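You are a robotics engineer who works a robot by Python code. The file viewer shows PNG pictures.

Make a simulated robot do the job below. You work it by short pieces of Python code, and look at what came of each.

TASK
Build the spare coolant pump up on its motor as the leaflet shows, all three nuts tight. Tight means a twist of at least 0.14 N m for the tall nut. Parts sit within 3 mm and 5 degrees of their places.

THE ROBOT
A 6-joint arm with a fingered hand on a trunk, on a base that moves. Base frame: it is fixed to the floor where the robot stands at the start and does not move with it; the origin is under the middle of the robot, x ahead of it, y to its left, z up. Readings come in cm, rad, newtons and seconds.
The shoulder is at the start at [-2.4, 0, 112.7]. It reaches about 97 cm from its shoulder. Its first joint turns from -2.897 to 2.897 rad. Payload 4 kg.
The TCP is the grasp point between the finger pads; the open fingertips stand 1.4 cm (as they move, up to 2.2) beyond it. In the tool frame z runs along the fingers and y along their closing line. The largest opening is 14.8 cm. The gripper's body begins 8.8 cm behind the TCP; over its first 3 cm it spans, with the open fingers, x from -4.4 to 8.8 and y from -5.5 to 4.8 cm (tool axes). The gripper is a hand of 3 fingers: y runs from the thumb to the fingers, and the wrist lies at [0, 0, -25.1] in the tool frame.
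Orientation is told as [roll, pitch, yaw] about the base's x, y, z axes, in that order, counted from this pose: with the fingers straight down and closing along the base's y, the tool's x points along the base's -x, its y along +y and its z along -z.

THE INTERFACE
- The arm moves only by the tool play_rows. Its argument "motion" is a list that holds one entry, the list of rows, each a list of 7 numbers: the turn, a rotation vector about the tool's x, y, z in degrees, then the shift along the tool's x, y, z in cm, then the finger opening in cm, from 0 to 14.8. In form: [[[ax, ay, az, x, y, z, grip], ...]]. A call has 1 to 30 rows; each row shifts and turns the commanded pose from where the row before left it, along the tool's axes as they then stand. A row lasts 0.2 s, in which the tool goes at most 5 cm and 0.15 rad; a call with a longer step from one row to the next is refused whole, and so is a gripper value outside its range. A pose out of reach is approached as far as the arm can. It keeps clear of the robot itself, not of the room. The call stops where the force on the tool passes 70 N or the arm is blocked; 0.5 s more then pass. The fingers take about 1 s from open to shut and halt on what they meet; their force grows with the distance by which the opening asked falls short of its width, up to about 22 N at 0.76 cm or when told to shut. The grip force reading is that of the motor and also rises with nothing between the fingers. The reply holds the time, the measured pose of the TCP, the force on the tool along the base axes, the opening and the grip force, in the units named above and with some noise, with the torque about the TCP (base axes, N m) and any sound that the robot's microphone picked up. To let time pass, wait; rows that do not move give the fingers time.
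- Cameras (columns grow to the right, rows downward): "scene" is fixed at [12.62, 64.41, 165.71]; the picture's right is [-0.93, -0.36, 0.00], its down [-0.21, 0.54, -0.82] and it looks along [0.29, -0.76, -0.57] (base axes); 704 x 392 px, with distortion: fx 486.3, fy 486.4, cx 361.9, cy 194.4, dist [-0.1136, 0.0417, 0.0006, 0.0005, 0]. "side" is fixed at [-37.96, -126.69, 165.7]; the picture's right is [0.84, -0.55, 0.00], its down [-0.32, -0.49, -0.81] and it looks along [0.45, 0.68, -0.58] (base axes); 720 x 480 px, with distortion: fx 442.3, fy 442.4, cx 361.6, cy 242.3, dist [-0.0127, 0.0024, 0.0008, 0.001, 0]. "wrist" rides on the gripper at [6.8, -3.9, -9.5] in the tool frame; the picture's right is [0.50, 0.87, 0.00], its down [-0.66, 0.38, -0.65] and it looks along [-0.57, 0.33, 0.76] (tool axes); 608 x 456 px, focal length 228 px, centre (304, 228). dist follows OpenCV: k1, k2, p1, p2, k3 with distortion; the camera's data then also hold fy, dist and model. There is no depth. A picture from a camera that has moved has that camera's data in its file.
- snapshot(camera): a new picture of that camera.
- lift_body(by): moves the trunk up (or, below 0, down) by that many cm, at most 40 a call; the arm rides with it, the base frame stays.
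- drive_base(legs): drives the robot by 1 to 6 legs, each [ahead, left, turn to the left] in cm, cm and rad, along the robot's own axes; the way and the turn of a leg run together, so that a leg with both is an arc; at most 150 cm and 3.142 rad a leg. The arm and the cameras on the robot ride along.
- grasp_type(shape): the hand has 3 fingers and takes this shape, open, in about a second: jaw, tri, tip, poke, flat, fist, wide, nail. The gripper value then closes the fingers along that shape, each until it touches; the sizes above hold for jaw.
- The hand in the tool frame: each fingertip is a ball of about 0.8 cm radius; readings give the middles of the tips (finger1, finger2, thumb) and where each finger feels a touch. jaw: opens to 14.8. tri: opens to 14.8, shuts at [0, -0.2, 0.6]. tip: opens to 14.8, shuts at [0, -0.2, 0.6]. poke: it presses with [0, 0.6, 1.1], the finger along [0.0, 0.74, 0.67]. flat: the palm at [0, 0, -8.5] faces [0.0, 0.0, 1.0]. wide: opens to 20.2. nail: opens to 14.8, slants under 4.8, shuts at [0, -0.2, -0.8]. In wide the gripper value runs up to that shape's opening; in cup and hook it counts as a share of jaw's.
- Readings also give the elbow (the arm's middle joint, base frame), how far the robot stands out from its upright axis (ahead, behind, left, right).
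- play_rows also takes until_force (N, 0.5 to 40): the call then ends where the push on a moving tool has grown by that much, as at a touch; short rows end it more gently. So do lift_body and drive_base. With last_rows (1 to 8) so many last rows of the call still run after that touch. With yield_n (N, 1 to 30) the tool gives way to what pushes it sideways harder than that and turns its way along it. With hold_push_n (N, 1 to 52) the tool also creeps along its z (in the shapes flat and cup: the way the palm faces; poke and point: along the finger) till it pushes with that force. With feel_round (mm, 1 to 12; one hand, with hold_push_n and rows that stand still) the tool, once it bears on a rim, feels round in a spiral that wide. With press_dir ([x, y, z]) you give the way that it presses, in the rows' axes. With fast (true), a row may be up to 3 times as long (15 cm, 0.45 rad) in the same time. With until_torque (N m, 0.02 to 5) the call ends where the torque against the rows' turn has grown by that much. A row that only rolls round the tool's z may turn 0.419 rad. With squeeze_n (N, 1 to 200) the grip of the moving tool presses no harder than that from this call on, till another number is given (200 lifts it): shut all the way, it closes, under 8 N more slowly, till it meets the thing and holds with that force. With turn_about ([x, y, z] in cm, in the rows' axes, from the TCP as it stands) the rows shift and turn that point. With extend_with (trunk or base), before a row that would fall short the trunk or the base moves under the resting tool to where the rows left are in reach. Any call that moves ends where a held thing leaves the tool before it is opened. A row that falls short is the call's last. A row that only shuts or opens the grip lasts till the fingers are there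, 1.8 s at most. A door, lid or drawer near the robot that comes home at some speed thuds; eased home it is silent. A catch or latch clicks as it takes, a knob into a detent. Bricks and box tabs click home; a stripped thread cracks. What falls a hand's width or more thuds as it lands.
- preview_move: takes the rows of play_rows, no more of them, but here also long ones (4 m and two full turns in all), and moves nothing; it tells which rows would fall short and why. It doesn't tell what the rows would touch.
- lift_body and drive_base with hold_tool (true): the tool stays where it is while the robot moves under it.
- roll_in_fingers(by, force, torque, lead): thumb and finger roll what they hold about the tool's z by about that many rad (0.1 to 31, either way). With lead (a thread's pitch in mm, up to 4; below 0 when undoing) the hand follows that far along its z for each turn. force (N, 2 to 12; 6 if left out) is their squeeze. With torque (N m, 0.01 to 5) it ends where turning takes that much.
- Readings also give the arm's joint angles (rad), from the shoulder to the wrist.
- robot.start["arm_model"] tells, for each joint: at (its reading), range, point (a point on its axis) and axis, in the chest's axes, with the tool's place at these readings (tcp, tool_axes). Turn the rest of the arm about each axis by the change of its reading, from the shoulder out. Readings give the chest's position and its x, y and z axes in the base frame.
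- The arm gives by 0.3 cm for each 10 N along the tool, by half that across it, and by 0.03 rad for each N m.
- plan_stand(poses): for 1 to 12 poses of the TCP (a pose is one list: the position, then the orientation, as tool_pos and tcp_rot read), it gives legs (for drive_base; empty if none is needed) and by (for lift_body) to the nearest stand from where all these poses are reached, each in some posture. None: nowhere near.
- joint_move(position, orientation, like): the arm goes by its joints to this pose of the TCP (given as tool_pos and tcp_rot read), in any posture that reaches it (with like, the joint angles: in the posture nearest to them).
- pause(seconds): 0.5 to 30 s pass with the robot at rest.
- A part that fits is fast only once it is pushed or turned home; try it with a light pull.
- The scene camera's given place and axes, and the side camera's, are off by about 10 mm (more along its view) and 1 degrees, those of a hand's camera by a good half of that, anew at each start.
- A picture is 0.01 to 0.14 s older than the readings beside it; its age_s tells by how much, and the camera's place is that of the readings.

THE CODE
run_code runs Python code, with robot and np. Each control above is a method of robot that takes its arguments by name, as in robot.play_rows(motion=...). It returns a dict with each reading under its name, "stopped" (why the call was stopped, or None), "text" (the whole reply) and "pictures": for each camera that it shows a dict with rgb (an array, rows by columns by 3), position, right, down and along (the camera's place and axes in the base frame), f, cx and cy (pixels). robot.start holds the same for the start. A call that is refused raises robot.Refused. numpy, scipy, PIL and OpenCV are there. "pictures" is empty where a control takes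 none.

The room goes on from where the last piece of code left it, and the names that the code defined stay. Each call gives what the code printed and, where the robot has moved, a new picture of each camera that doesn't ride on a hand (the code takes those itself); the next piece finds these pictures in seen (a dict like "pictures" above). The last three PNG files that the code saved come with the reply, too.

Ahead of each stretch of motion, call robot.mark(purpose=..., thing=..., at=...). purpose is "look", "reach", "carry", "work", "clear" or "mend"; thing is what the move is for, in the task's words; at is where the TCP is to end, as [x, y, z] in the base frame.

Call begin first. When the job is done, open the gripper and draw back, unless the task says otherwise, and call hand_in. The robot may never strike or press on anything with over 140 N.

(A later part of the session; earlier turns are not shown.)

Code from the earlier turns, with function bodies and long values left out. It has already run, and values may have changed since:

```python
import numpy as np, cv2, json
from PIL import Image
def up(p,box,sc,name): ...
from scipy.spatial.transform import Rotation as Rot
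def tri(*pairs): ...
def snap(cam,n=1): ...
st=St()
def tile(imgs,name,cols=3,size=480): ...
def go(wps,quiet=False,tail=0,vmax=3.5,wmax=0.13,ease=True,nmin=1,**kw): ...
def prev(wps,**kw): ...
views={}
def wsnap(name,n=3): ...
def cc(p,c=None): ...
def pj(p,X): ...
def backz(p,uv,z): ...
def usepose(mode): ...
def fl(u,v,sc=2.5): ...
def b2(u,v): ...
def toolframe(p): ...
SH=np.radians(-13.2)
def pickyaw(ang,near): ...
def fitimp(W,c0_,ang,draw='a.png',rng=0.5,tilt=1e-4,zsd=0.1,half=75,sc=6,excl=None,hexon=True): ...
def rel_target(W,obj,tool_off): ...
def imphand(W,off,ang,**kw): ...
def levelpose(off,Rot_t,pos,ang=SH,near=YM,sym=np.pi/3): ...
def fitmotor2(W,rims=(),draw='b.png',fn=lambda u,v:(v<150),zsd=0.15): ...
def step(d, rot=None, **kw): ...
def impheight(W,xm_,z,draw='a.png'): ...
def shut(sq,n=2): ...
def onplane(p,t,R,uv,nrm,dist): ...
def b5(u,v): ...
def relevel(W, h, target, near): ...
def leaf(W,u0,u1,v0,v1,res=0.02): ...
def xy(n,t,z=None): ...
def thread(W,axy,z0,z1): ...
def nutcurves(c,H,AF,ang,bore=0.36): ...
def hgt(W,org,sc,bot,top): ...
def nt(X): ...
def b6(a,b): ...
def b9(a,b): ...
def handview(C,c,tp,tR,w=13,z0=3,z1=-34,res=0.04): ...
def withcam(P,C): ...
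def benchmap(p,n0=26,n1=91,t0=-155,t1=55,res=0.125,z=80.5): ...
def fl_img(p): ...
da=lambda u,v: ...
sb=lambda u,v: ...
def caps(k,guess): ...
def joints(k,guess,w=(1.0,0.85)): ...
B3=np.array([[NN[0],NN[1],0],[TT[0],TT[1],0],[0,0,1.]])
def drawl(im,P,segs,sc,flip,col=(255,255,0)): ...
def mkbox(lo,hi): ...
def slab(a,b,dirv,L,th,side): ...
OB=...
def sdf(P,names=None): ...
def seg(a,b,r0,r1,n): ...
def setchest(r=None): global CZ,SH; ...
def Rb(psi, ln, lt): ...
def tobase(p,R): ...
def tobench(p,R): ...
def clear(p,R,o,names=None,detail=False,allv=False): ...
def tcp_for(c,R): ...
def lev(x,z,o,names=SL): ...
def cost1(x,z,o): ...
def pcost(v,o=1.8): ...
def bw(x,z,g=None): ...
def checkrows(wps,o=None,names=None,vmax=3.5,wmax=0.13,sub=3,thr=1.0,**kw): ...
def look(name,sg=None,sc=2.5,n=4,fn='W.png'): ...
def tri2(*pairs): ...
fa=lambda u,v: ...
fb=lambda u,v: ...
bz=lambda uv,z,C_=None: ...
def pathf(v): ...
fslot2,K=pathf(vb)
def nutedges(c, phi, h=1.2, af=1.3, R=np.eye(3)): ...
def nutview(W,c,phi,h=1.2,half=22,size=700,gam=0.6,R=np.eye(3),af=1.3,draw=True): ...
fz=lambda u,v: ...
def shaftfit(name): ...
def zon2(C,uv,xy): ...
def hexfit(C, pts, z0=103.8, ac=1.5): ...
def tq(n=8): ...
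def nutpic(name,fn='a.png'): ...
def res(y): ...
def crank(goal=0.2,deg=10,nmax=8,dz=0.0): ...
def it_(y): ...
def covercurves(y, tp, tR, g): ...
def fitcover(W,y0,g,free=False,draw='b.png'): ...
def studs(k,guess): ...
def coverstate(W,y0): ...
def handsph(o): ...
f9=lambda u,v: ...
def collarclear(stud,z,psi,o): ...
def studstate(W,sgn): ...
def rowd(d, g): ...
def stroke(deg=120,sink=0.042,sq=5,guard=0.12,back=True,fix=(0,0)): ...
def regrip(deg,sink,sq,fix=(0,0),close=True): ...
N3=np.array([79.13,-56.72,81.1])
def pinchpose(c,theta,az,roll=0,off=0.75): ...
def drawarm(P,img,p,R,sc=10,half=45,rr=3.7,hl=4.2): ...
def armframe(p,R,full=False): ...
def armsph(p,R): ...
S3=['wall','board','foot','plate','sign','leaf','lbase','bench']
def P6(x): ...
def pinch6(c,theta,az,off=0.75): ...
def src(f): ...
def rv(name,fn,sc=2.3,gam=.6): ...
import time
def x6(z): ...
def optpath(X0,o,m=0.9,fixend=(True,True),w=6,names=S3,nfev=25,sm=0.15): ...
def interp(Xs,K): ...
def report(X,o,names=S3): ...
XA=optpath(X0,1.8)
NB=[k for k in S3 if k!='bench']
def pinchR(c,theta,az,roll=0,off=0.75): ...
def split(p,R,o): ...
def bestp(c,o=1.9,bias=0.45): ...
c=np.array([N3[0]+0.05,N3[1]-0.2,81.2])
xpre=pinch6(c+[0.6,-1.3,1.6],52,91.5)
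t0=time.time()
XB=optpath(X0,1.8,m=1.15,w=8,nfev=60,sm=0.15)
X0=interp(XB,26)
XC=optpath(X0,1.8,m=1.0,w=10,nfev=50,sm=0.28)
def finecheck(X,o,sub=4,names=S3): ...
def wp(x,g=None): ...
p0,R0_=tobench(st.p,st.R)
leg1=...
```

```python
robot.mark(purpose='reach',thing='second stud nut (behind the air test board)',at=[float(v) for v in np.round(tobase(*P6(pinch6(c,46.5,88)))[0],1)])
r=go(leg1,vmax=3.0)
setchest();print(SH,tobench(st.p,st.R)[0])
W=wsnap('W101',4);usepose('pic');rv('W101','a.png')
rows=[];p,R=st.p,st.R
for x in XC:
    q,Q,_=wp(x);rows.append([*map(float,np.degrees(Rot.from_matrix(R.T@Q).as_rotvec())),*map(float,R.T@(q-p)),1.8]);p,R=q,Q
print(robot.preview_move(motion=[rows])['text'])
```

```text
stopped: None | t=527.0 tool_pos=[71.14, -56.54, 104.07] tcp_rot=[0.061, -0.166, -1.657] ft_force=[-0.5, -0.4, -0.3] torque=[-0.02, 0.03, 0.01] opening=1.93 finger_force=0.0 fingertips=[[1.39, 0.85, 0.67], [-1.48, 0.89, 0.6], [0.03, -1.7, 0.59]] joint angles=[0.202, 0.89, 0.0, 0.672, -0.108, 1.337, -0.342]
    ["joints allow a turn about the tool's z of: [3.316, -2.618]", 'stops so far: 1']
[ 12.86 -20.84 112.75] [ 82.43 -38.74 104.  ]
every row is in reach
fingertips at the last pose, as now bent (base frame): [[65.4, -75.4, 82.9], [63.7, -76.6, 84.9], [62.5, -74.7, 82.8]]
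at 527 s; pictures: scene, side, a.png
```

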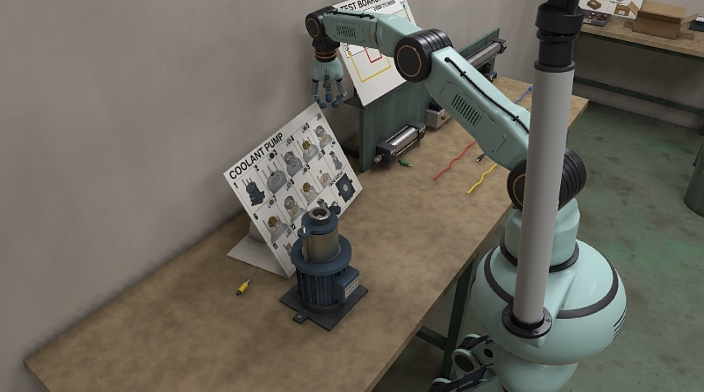

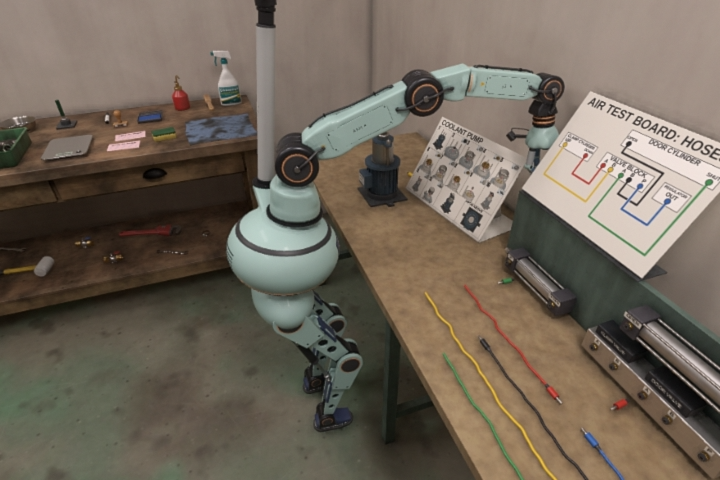

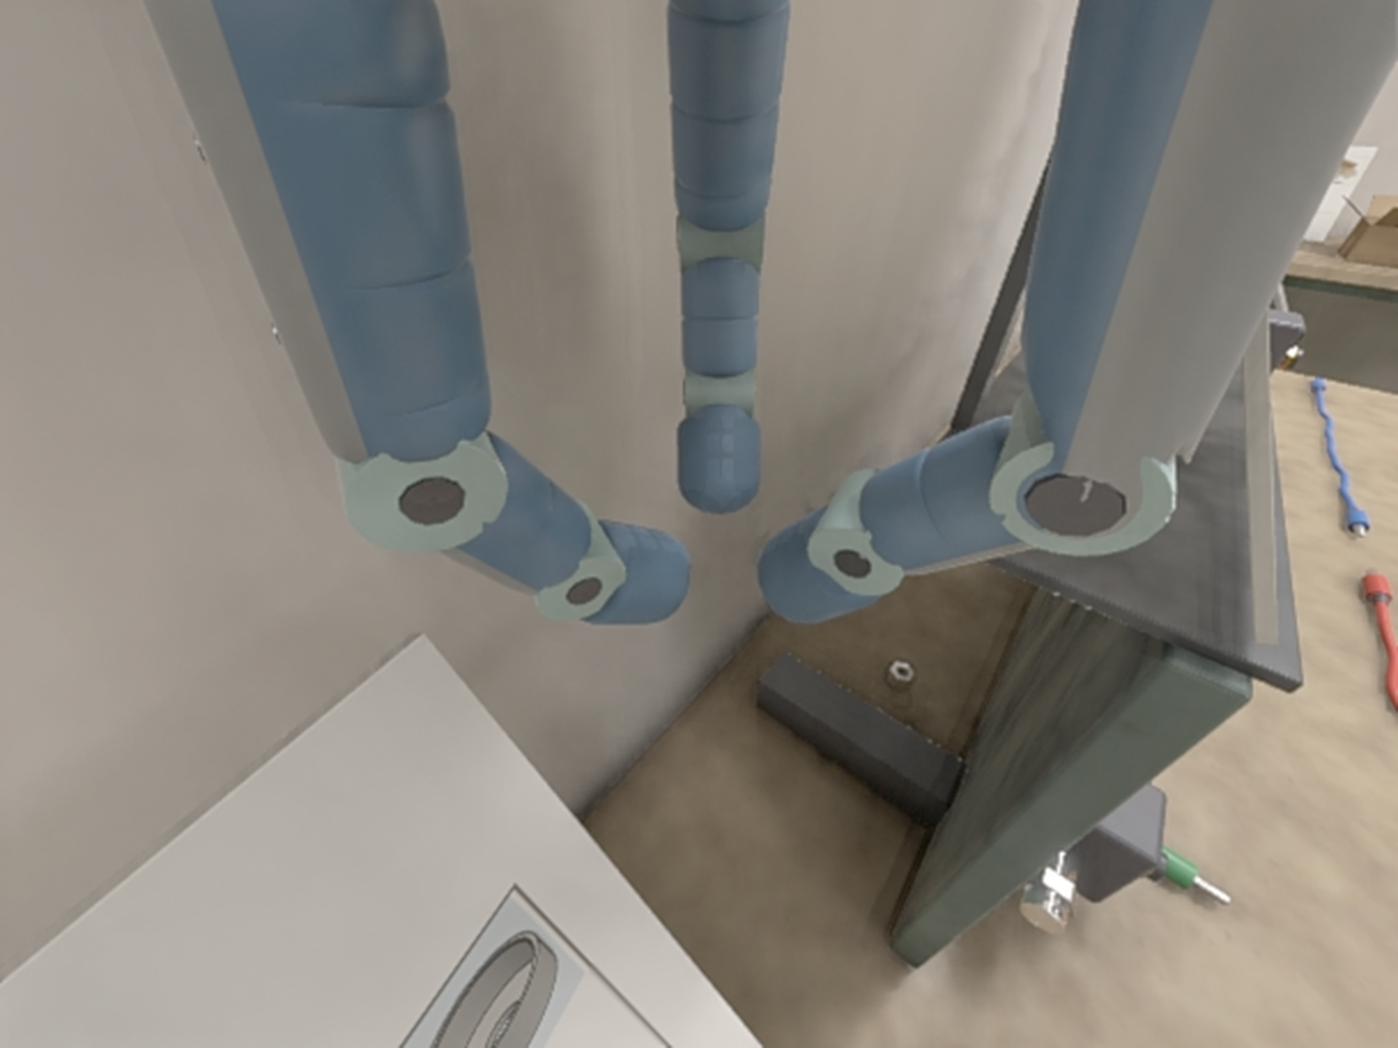

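```python
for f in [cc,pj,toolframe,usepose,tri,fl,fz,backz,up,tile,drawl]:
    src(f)
for k in ('W57','W63','W101'):
    W=views[k];print(k,W['tp'],np.round(tobench(*toolframe(W))[0],2),np.round(W['position'],2),np.round(W['along'],4),np.round(W['right'],4))
```

```text
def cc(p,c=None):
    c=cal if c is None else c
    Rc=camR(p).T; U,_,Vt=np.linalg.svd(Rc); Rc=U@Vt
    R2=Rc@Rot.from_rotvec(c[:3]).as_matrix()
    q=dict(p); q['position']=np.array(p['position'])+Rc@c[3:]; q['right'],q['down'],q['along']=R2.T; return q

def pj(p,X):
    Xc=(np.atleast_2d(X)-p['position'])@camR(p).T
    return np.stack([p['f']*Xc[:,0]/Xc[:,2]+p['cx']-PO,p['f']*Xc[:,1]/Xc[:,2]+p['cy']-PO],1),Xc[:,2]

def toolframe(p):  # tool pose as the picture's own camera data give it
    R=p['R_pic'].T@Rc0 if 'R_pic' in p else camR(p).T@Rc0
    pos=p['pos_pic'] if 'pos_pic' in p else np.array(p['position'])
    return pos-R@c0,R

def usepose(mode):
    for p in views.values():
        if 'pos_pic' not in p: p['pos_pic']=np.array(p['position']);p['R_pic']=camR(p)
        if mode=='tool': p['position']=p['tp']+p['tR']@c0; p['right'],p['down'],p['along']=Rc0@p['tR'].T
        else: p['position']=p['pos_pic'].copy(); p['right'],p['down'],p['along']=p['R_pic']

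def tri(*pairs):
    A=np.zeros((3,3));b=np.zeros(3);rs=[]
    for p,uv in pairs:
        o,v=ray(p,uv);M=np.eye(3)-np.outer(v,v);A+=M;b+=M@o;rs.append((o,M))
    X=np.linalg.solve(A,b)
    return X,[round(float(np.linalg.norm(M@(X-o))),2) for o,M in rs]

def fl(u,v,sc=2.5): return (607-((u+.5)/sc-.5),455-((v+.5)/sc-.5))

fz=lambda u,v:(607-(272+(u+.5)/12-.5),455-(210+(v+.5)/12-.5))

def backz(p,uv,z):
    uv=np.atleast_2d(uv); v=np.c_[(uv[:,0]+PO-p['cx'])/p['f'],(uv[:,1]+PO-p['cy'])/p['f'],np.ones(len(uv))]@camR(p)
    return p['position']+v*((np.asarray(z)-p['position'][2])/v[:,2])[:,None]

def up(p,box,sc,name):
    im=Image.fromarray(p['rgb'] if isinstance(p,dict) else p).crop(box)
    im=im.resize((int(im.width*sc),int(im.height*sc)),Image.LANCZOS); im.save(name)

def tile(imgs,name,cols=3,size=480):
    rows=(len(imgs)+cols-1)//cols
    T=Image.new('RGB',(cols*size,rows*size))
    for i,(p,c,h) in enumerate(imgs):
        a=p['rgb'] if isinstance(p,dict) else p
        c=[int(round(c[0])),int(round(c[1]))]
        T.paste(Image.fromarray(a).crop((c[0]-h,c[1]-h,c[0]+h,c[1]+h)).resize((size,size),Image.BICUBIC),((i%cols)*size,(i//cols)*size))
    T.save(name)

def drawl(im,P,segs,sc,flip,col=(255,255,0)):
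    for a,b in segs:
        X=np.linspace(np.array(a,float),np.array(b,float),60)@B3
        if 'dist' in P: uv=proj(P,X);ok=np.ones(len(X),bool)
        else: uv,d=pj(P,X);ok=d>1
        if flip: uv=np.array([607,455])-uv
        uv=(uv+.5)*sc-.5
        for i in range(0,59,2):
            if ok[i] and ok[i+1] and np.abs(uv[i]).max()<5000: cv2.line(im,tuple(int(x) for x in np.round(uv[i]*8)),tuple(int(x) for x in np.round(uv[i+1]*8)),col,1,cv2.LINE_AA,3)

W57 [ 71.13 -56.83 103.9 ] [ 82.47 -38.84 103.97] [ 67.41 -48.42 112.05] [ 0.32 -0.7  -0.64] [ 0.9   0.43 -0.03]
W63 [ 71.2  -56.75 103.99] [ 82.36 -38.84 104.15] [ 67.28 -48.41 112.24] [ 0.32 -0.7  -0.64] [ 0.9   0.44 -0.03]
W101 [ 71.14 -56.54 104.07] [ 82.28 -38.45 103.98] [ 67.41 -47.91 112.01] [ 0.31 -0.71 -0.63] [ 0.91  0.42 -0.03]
at 527 s; pictures: none, as the robot has not moved
```

```python
feat={'leafTop':((403,650),(412,659),(422,634),106.5),'plateFront':((1315,698),(1319,711),(1302,686),102.8),'boardBot':((919,973),(919,977),(916,967),80),'nut':((905,672),(905,677),(901,671),81.1),'footEnd':((785,655),(789,658),(785,655),82.4),'panel':((500,908),(506,914),(515,885),102)}
for k,v in feat.items():
    print(k,[ (B3@backz(cc(views[w]),fl(*uv,2.3),v[3])[0]).round(2).tolist() for w,uv in zip(('W57','W63','W101'),v[:3])])
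print(st.last['text'])
```

```text
leafTop [[81.86, -32.38, 106.5], [81.71, -32.41, 106.5], [81.74, -32.19, 106.5]]
plateFront [[72.01, -42.93, 102.8], [71.74, -42.93, 102.8], [71.92, -42.71, 102.8]]
boardBot [[72.47, -42.66, 80.0], [72.24, -42.64, 80.0], [72.42, -42.51, 80.0]]
nut [[79.32, -57.01, 81.1], [79.11, -56.81, 81.1], [79.22, -56.8, 81.1]]
footEnd [[85.89, -52.04, 82.4], [85.52, -52.12, 82.4], [85.61, -51.92, 82.4]]
panel [[80.91, -31.75, 102.0], [80.71, -31.77, 102.0], [80.84, -31.66, 102.0]]
t: 527.0
tool_pos: [71.14, -56.54, 104.07]
tcp_rot: [0.061, -0.166, -1.657]
ft_force: [-0.5, -0.4, -0.3]
torque: [-0.02, 0.03, 0.01]
opening: 1.93
finger_force: 0.0
shape: tip
fingertips: [[1.39, 0.85, 0.67], [-1.48, 0.89, 0.6], [0.03, -1.7, 0.59]]
joint angles: [0.202, 0.89, 0.0, 0.672, -0.108, 1.337, -0.342]
elbow: [38.4, -37.34, 128.74]
joints allow a turn about the tool's z of: [3.316, -2.618]
trunk travel left (down, up): [-27.6, 4.0]
robot x, y, heading: [10.3, -24.09, -0.24]
stands out: [71.3, 27.7, 35.6, 26.0]
chest position: [4.79, -22.54, 113.14]
chest axes: [[0.9624, -0.238, -0.1307], [0.24, 0.9708, 0.0], [0.1268, -0.0314, 0.9914]]
stops so far: 1
at 527 s; pictures: none, as the robot has not moved
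```

```python
r=go([wp(x,1.8) for x in XC[:10]],vmax=1.2,wmax=0.07,until_force=4)
setchest();print(tobench(st.p,st.R)[0],r['elbow'],B3@np.array(r['elbow']),armframe(*tobench(st.p,st.R),True)[5])
W=wsnap('W102',4);usepose('pic');rv('W102','a.png')
def scenezoom(fn='b.png',box=(270,40,430,200),sc=6,model=True,cam='scene'):
    s=snap(cam,6);im=np.array(Image.fromarray(s['rgb']).crop(box).resize(((box[2]-box[0])*sc,(box[3]-box[1])*sc),Image.LANCZOS));im=(255*(im/255.)**.75).astype(np.uint8)
    Image.fromarray(im).save(fn)
scenezoom();scenezoom('c.png',(470,60,630,260),5,cam='side')
```

```text
stopped: None | t=536.1 tool_pos=[70.81, -63.18, 86.39] tcp_rot=[-0.047, -0.365, -1.467] ft_force=[0.3, 0.8, 0.3] torque=[-0.01, -0.01, -0.01] opening=1.93 finger_force=0.0 fingertips=[[1.39, 0.85, 0.67], [-1.48, 0.89, 0.6], [0.03, -1.7, 0.59]] joint angles=[0.213, 1.166, 0.0, 0.66, -0.353, 1.058, -0.393]
    ["joints allow a turn about the tool's z of: [3.316, -2.618]", 'stops so far: 1']
[ 83.7  -45.14  86.42] [40.93, -39.15, 119.26] [ 48.89 -28.6  119.26] [ 49.12 -28.8  118.97]
at 536 s; pictures: scene, side, a.png, b.png, c.png
```

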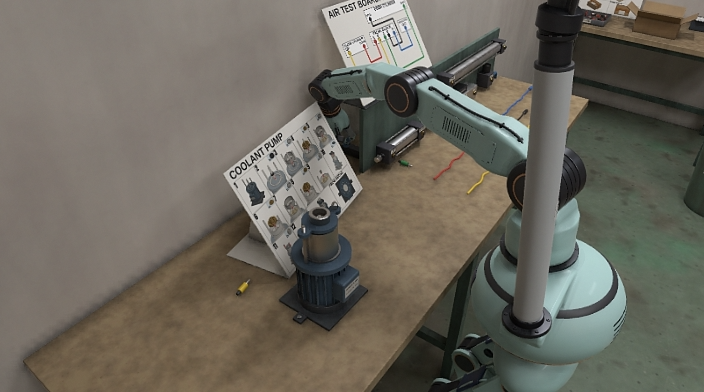

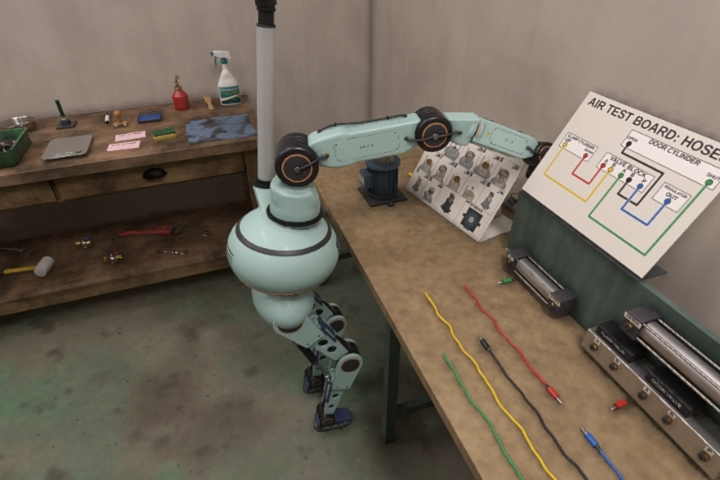

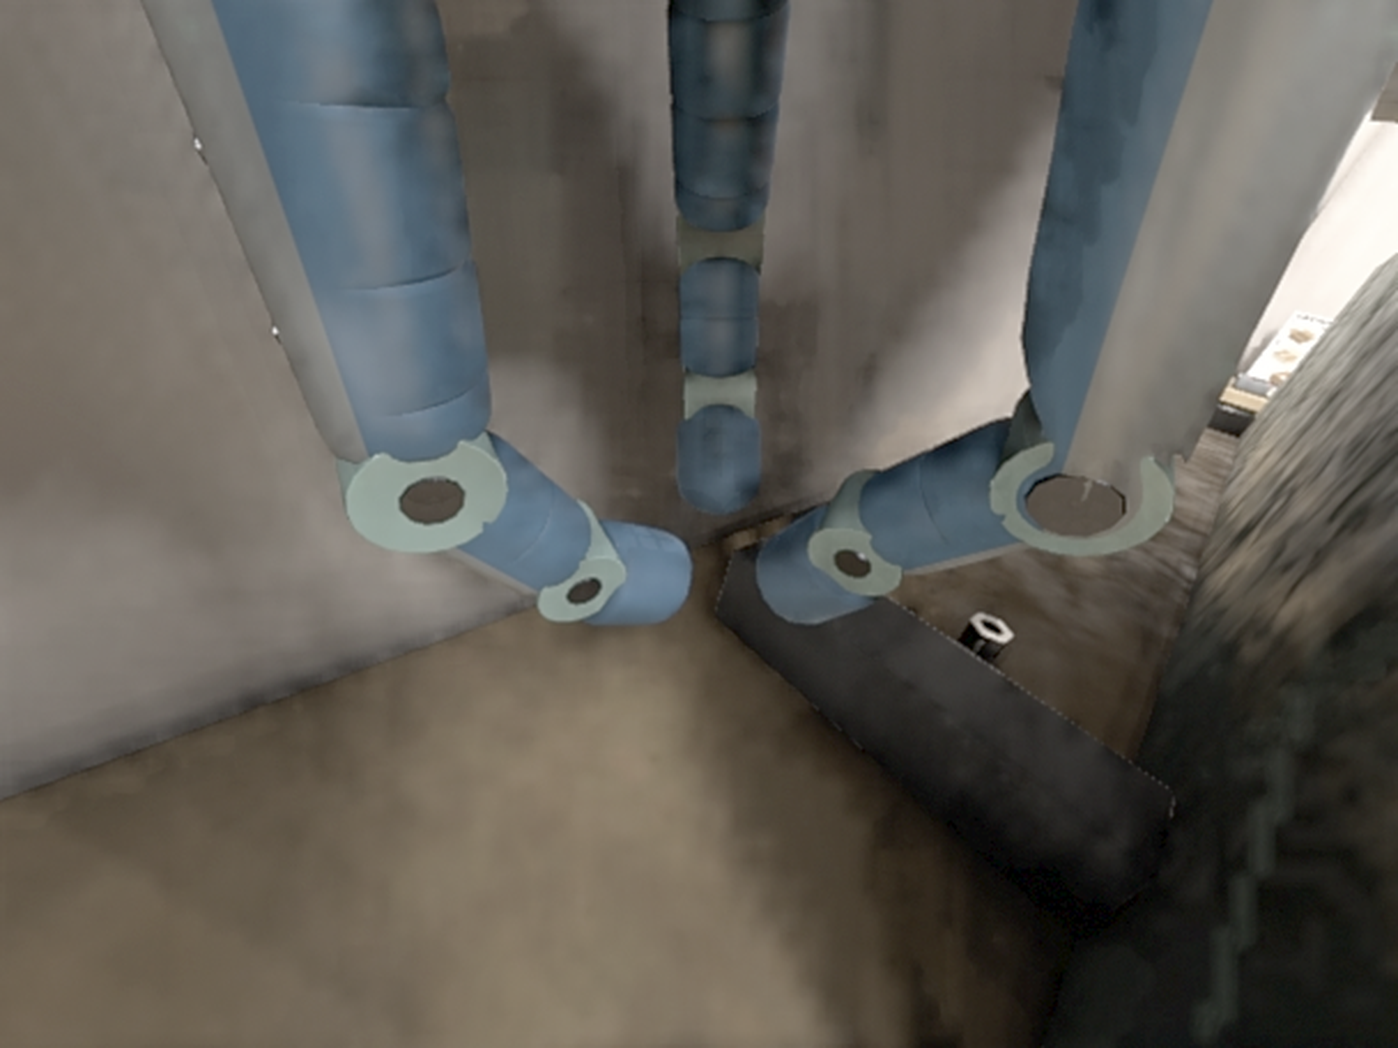

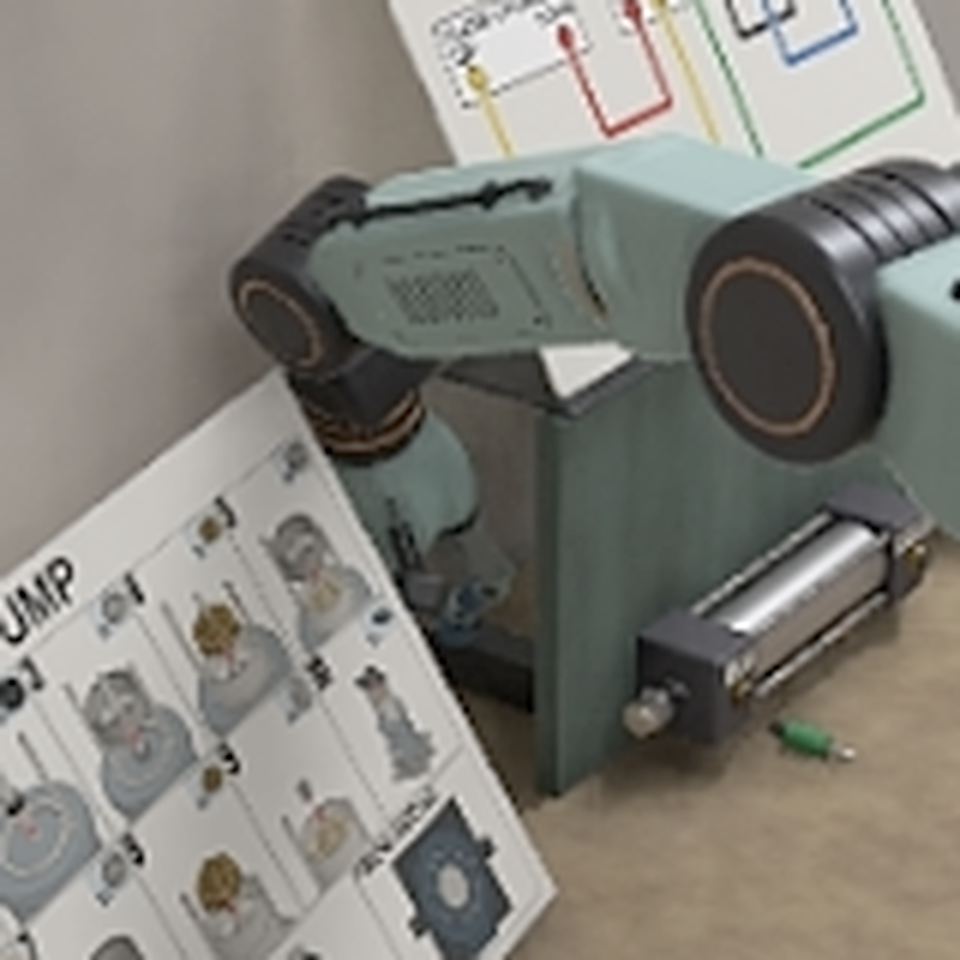

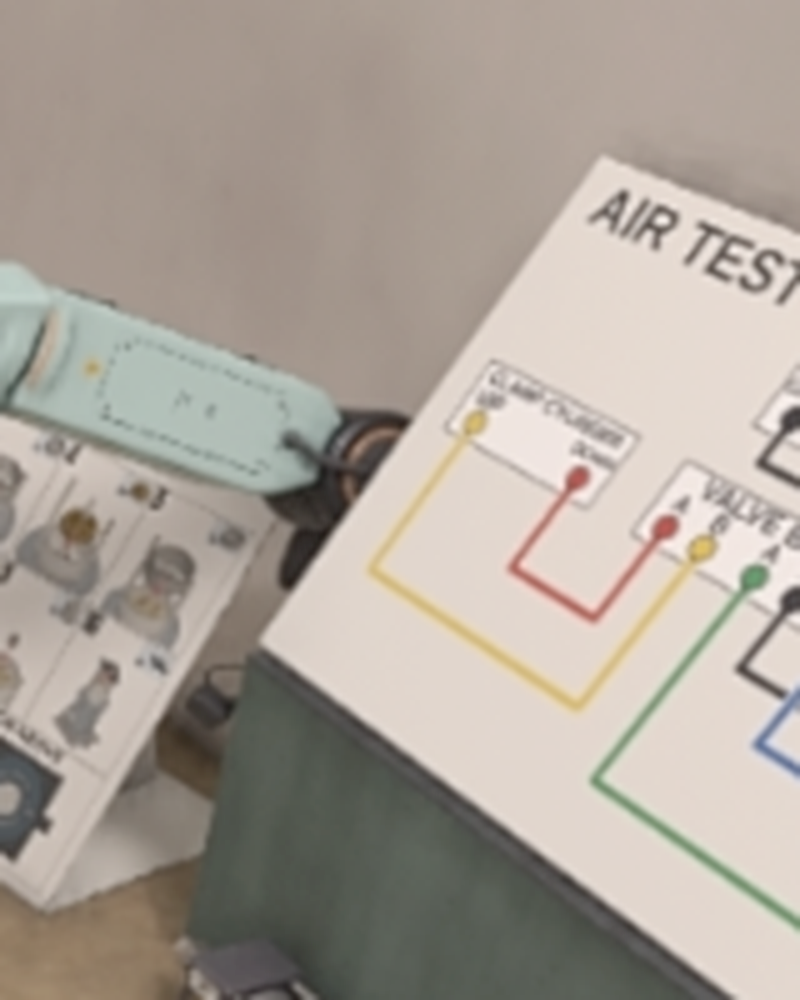

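```python
print('nut',(B3@backz(cc(views['W102']),fl(991,627,2.3),81.1)[0]).round(2),tobench(*toolframe(views['W102']))[0].round(2))
r=go([wp(x,1.8) for x in XC[10:17]],vmax=1.2,wmax=0.06,until_force=4)
setchest();print(tobench(st.p,st.R)[0],B3@np.array(r['elbow']),armframe(*tobench(st.p,st.R),True)[5])
W=wsnap('W103',4);usepose('pic');rv('W103','a.png')
scenezoom();scenezoom('c.png',(470,60,630,260),5,cam='side')
```

```text
nut [ 79.21 -56.97  81.1 ] [ 83.66 -45.16  86.37]
stopped: None | t=540.8 tool_pos=[71.44, -69.74, 86.58] tcp_rot=[0.45, -0.786, -1.806] ft_force=[-0.1, 0.6, 0.2] torque=[-0.03, 0.02, -0.06] opening=1.93 finger_force=0.1 fingertips=[[1.39, 0.85, 0.67], [-1.48, 0.89, 0.6], [0.03, -1.7, 0.59]] joint angles=[0.22, 1.04, 0.0, 1.168, -1.421, 0.536, 0.789]
    ["joints allow a turn about the tool's z of: [2.094, -3.665]", 'stops so far: 1']
[ 85.77 -51.37  86.61] [ 48.11 -28.28 123.83] [ 48.   -28.66 123.71]
at 541 s; pictures: scene, side, a.png, b.png, c.png
```

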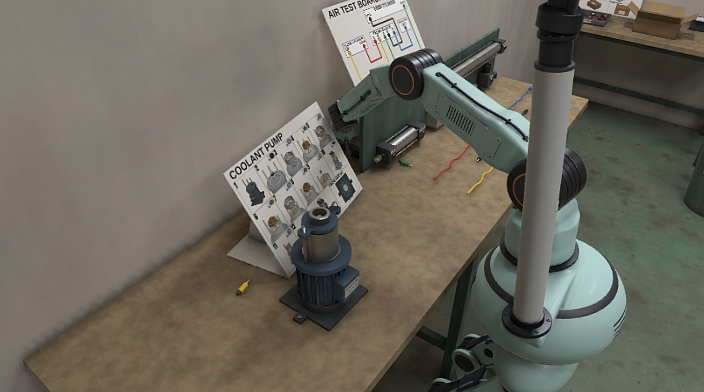

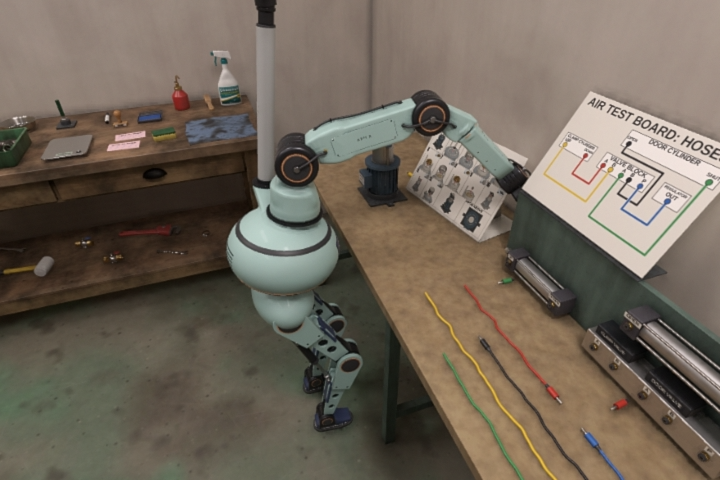

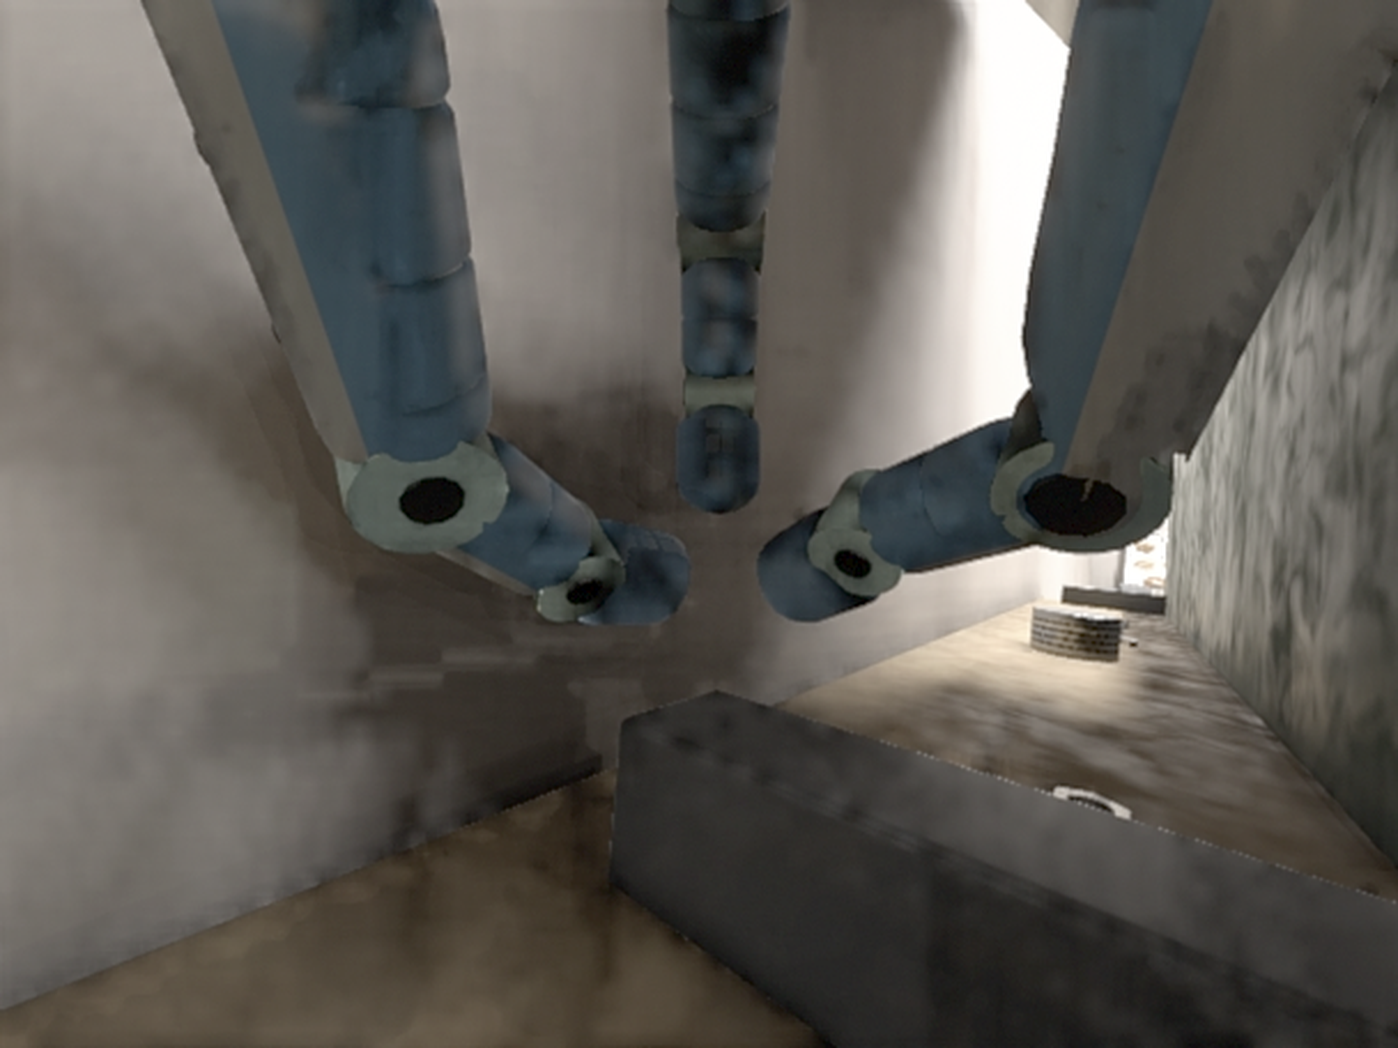

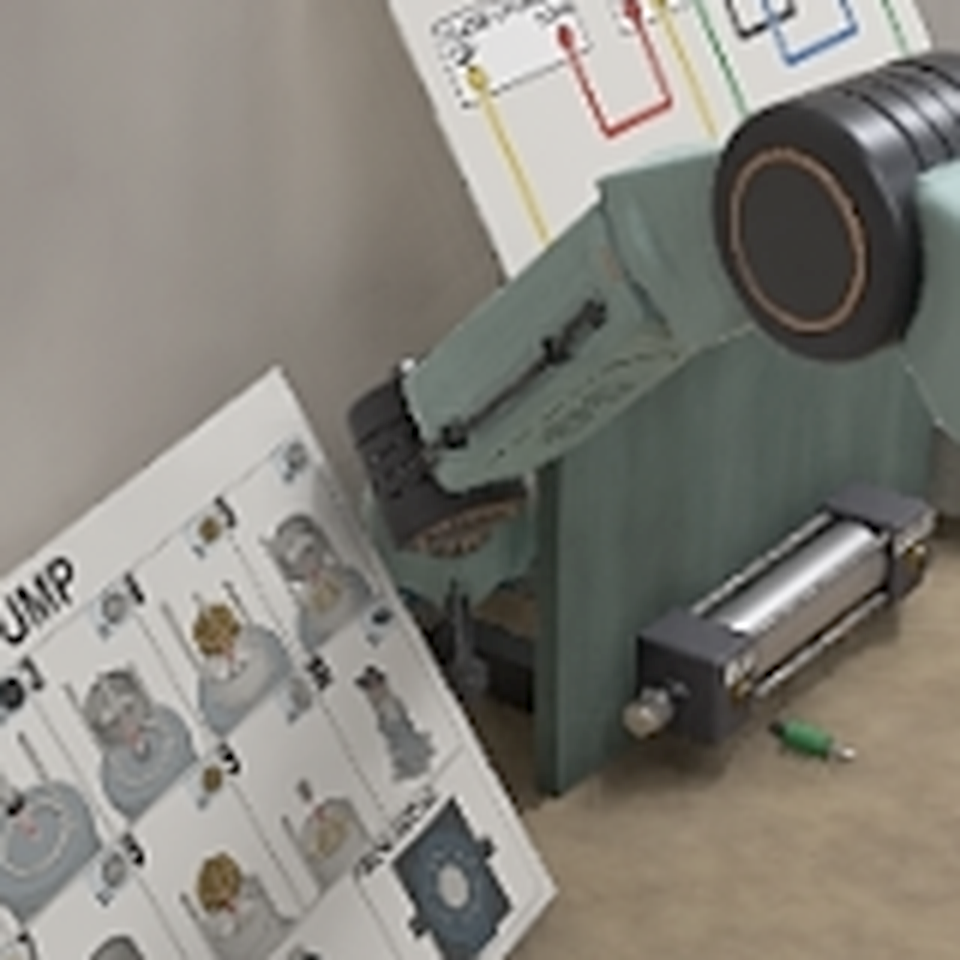

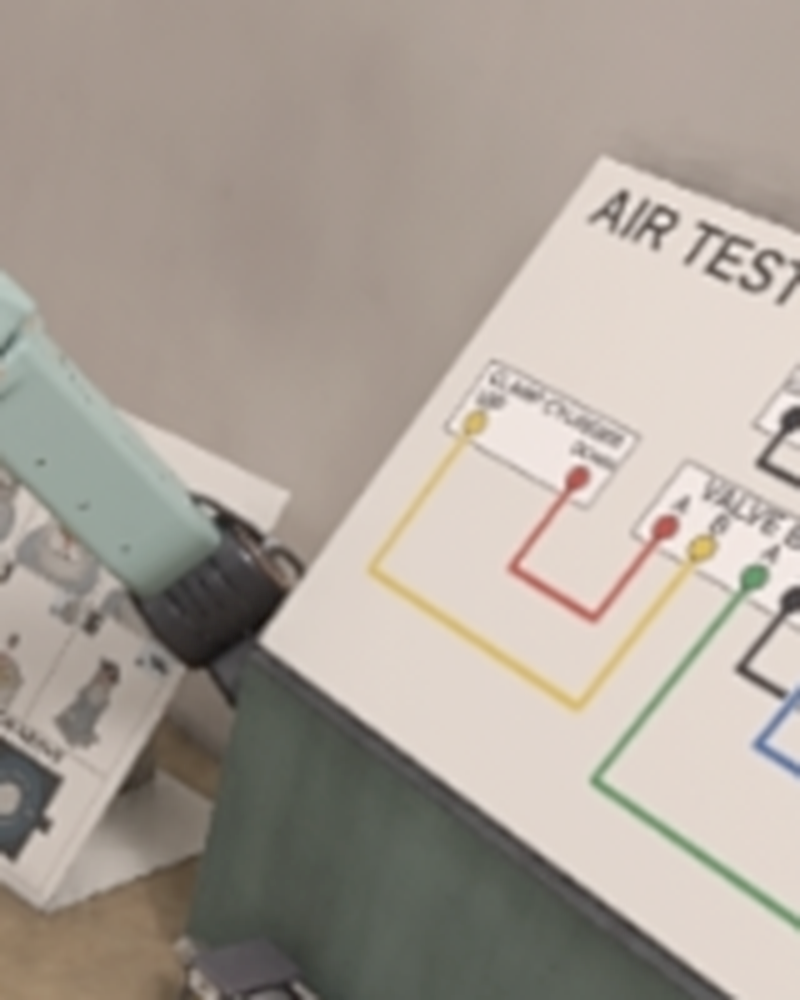

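```python
W=wsnap('W103b',12);usepose('pic')
F=np.ascontiguousarray((255*(W['rgb'][::-1,::-1]/255.)**.7).astype(np.uint8))
up(F,(430,240,520,300),14,'a.png');up(F,(440,325,510,370),16,'b.png')
print(tobench(*toolframe(W))[0].round(2),tobench(*toolframe(views['W103']))[0].round(2),tobench(W['tp'],W['tR'])[0].round(2))
C=cc(views['W103'])
for nm,uv,z in (('foot near bottom end',(611,880),80),('foot near bottom',(830,1046),80),('foot near top end',(622,720),82.4),('foot far top end',(717,690),82.4),('foot far top',(1396,903),82.4),('board/bench',(1396,875),80),('board/bench2',(1200,668),80),('wall/bench',(10,1003),80),('wall2',(900,655),80),('nut',(1092,803),81.1),('strainer bottom',(1075,659),80)):
    print(nm,(B3@backz(C,fl(*uv,2.3),z)[0]).round(2))
X,e=tri((cc(views['W102']),fl(991,627,2.3)),(C,fl(1092,803,2.3)),(cc(views['W101']),fl(901,671,2.3)));print('nut tri',(B3@X).round(2),e)
```

```text
[ 85.74 -51.43  86.69] [ 85.74 -51.43  86.69] [ 85.66 -51.29  86.58]
foot near bottom end [ 85.83 -49.14  80.  ]
foot near bottom [ 81.57 -49.02  80.  ]
foot near top end [ 86.75 -49.99  82.4 ]
foot far top end [ 86.81 -53.31  82.4 ]
foot far top [ 76.1  -53.37  82.4 ]
board/bench [ 73.86 -61.83  80.  ]
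board/bench2 [ 74.38 -92.67  80.  ]
wall/bench [ 89.12 -42.51  80.  ]
wall2 [ 89.11 -75.31  80.  ]
nut [ 79.24 -57.28  81.1 ]
strainer bottom [ 81.06 -86.51  80.  ]
nut tri [ 79.15 -56.57  81.32] [0.02, 0.06, 0.04]
at 541 s; pictures: a.png, b.png
```

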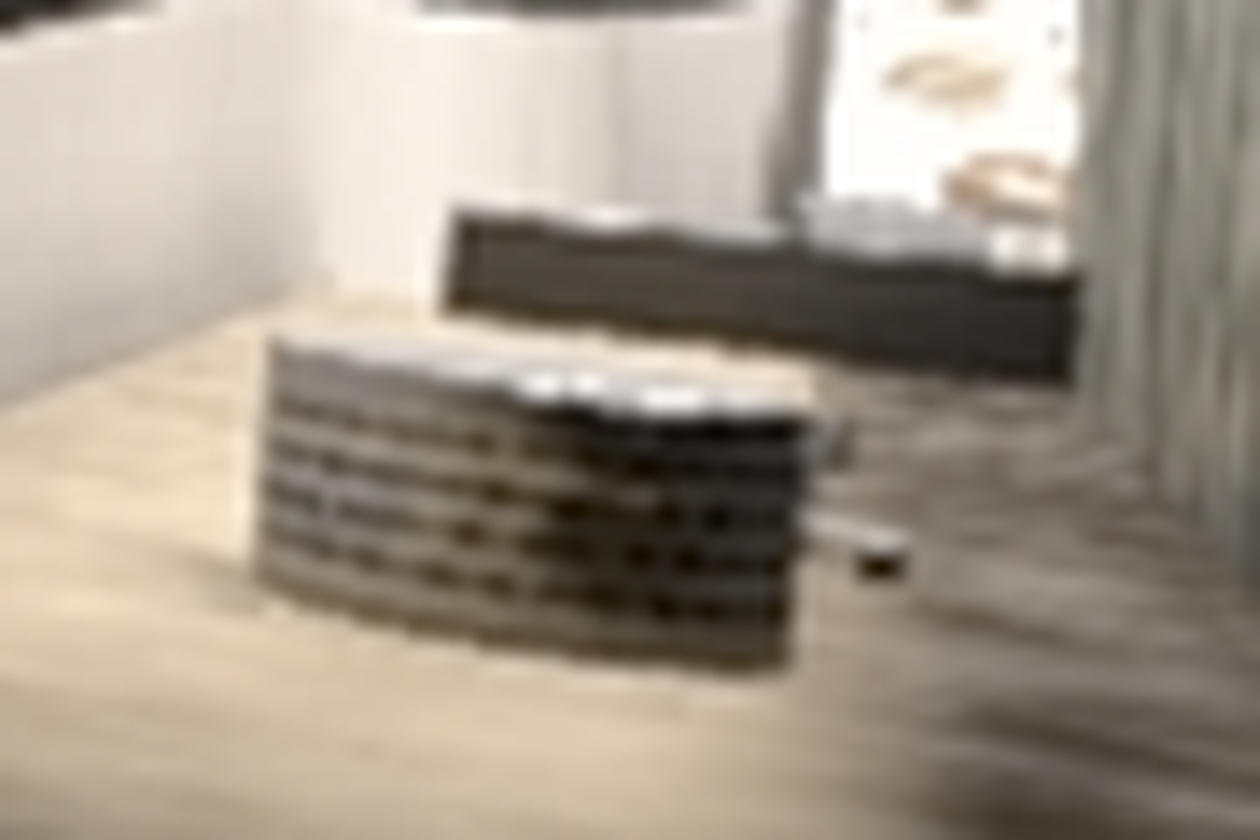

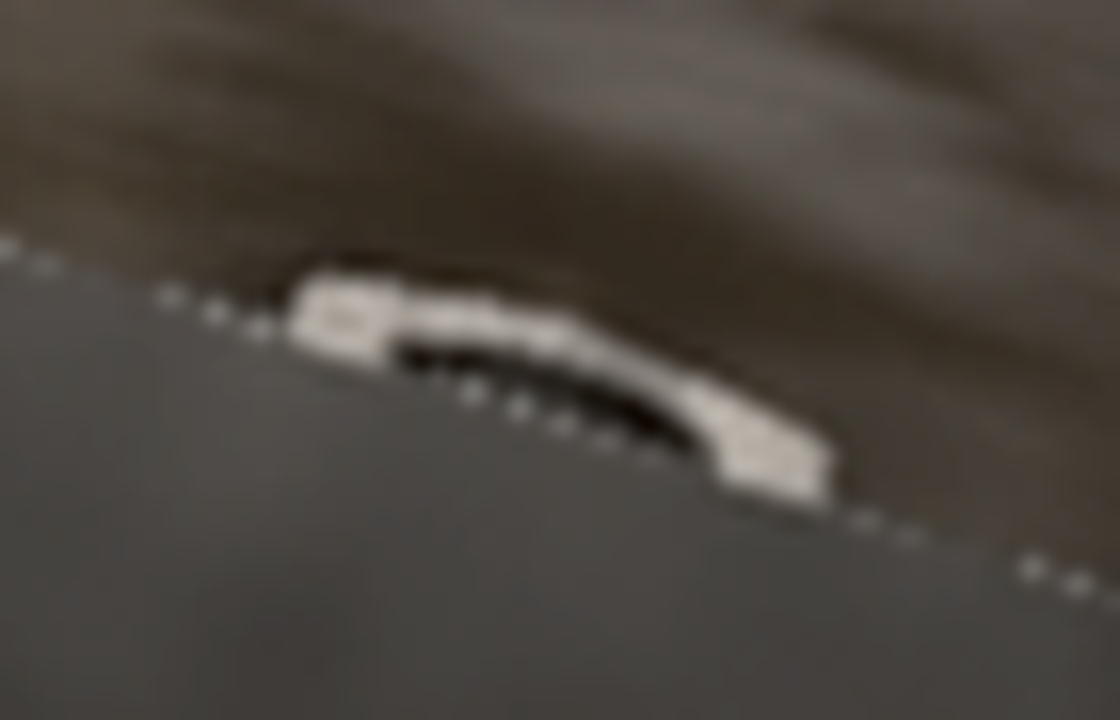

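```python
def crop(name,box,sc,gam=.55):
    W=views[name];F=np.ascontiguousarray((255*(W['rgb'][::-1,::-1]/255.)**gam).astype(np.uint8));return np.array(Image.fromarray(F).crop(box).resize(((box[2]-box[0])*sc,(box[3]-box[1])*sc),Image.BICUBIC))
def boxsegs(lo,hi):
    s=[]
    for k in range(3):
        i,j=[a for a in range(3) if a!=k]
        for a in (lo[i],hi[i]):
            for b in (lo[j],hi[j]):
                p=np.zeros(3);q=np.zeros(3);p[i]=q[i]=a;p[j]=q[j]=b;p[k]=lo[k];q[k]=hi[k];s.append((p,q))
    return s
def cropdraw(name,box,sc,sg,gam=.55):
    im=crop(name,box,sc,gam);C=cc(views[name])
    for a,b in sg:
        X=np.linspace(np.array(a,float),np.array(b,float),41)@B3;uv,d=pj(C,X);uv=(np.array([607,455])-uv-box[:2]+.5)*sc-.5
        for i in range(0,40,2):
            if d[i]>1 and np.abs(uv[i]).max()<5000: cv2.line(im,tuple(int(x*8) for x in uv[i]),tuple(int(x*8) for x in uv[i+1]),(255,255,0),1,cv2.LINE_AA,3)
    return im
def hexsegs(c,phi,h=1.1):
    v=[np.array([c[0]+.75*np.cos(np.radians(phi+60*k)),c[1]+.75*np.sin(np.radians(phi+60*k)),c[2]]) for k in range(7)]
    return [(v[k],v[k+1]) for k in range(6)]+[(v[k],v[k]-[0,0,h]) for k in range(6)]
sg=boxsegs([73.8,-52.1,80],[85.8,-49.1,83.0])+hexsegs([79.17,-56.85,81.2],35)
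Image.fromarray(cropdraw('W103b',(250,280,608,456),4,sg)).save('a.png')
Image.fromarray(cropdraw('W102',(300,220,530,410),6,sg)).save('b.png')
Image.fromarray(cropdraw('W101',(315,270,435,370),10,sg)).save('c.png')
```

```text
at 541 s; pictures: a.png, b.png, c.png
```

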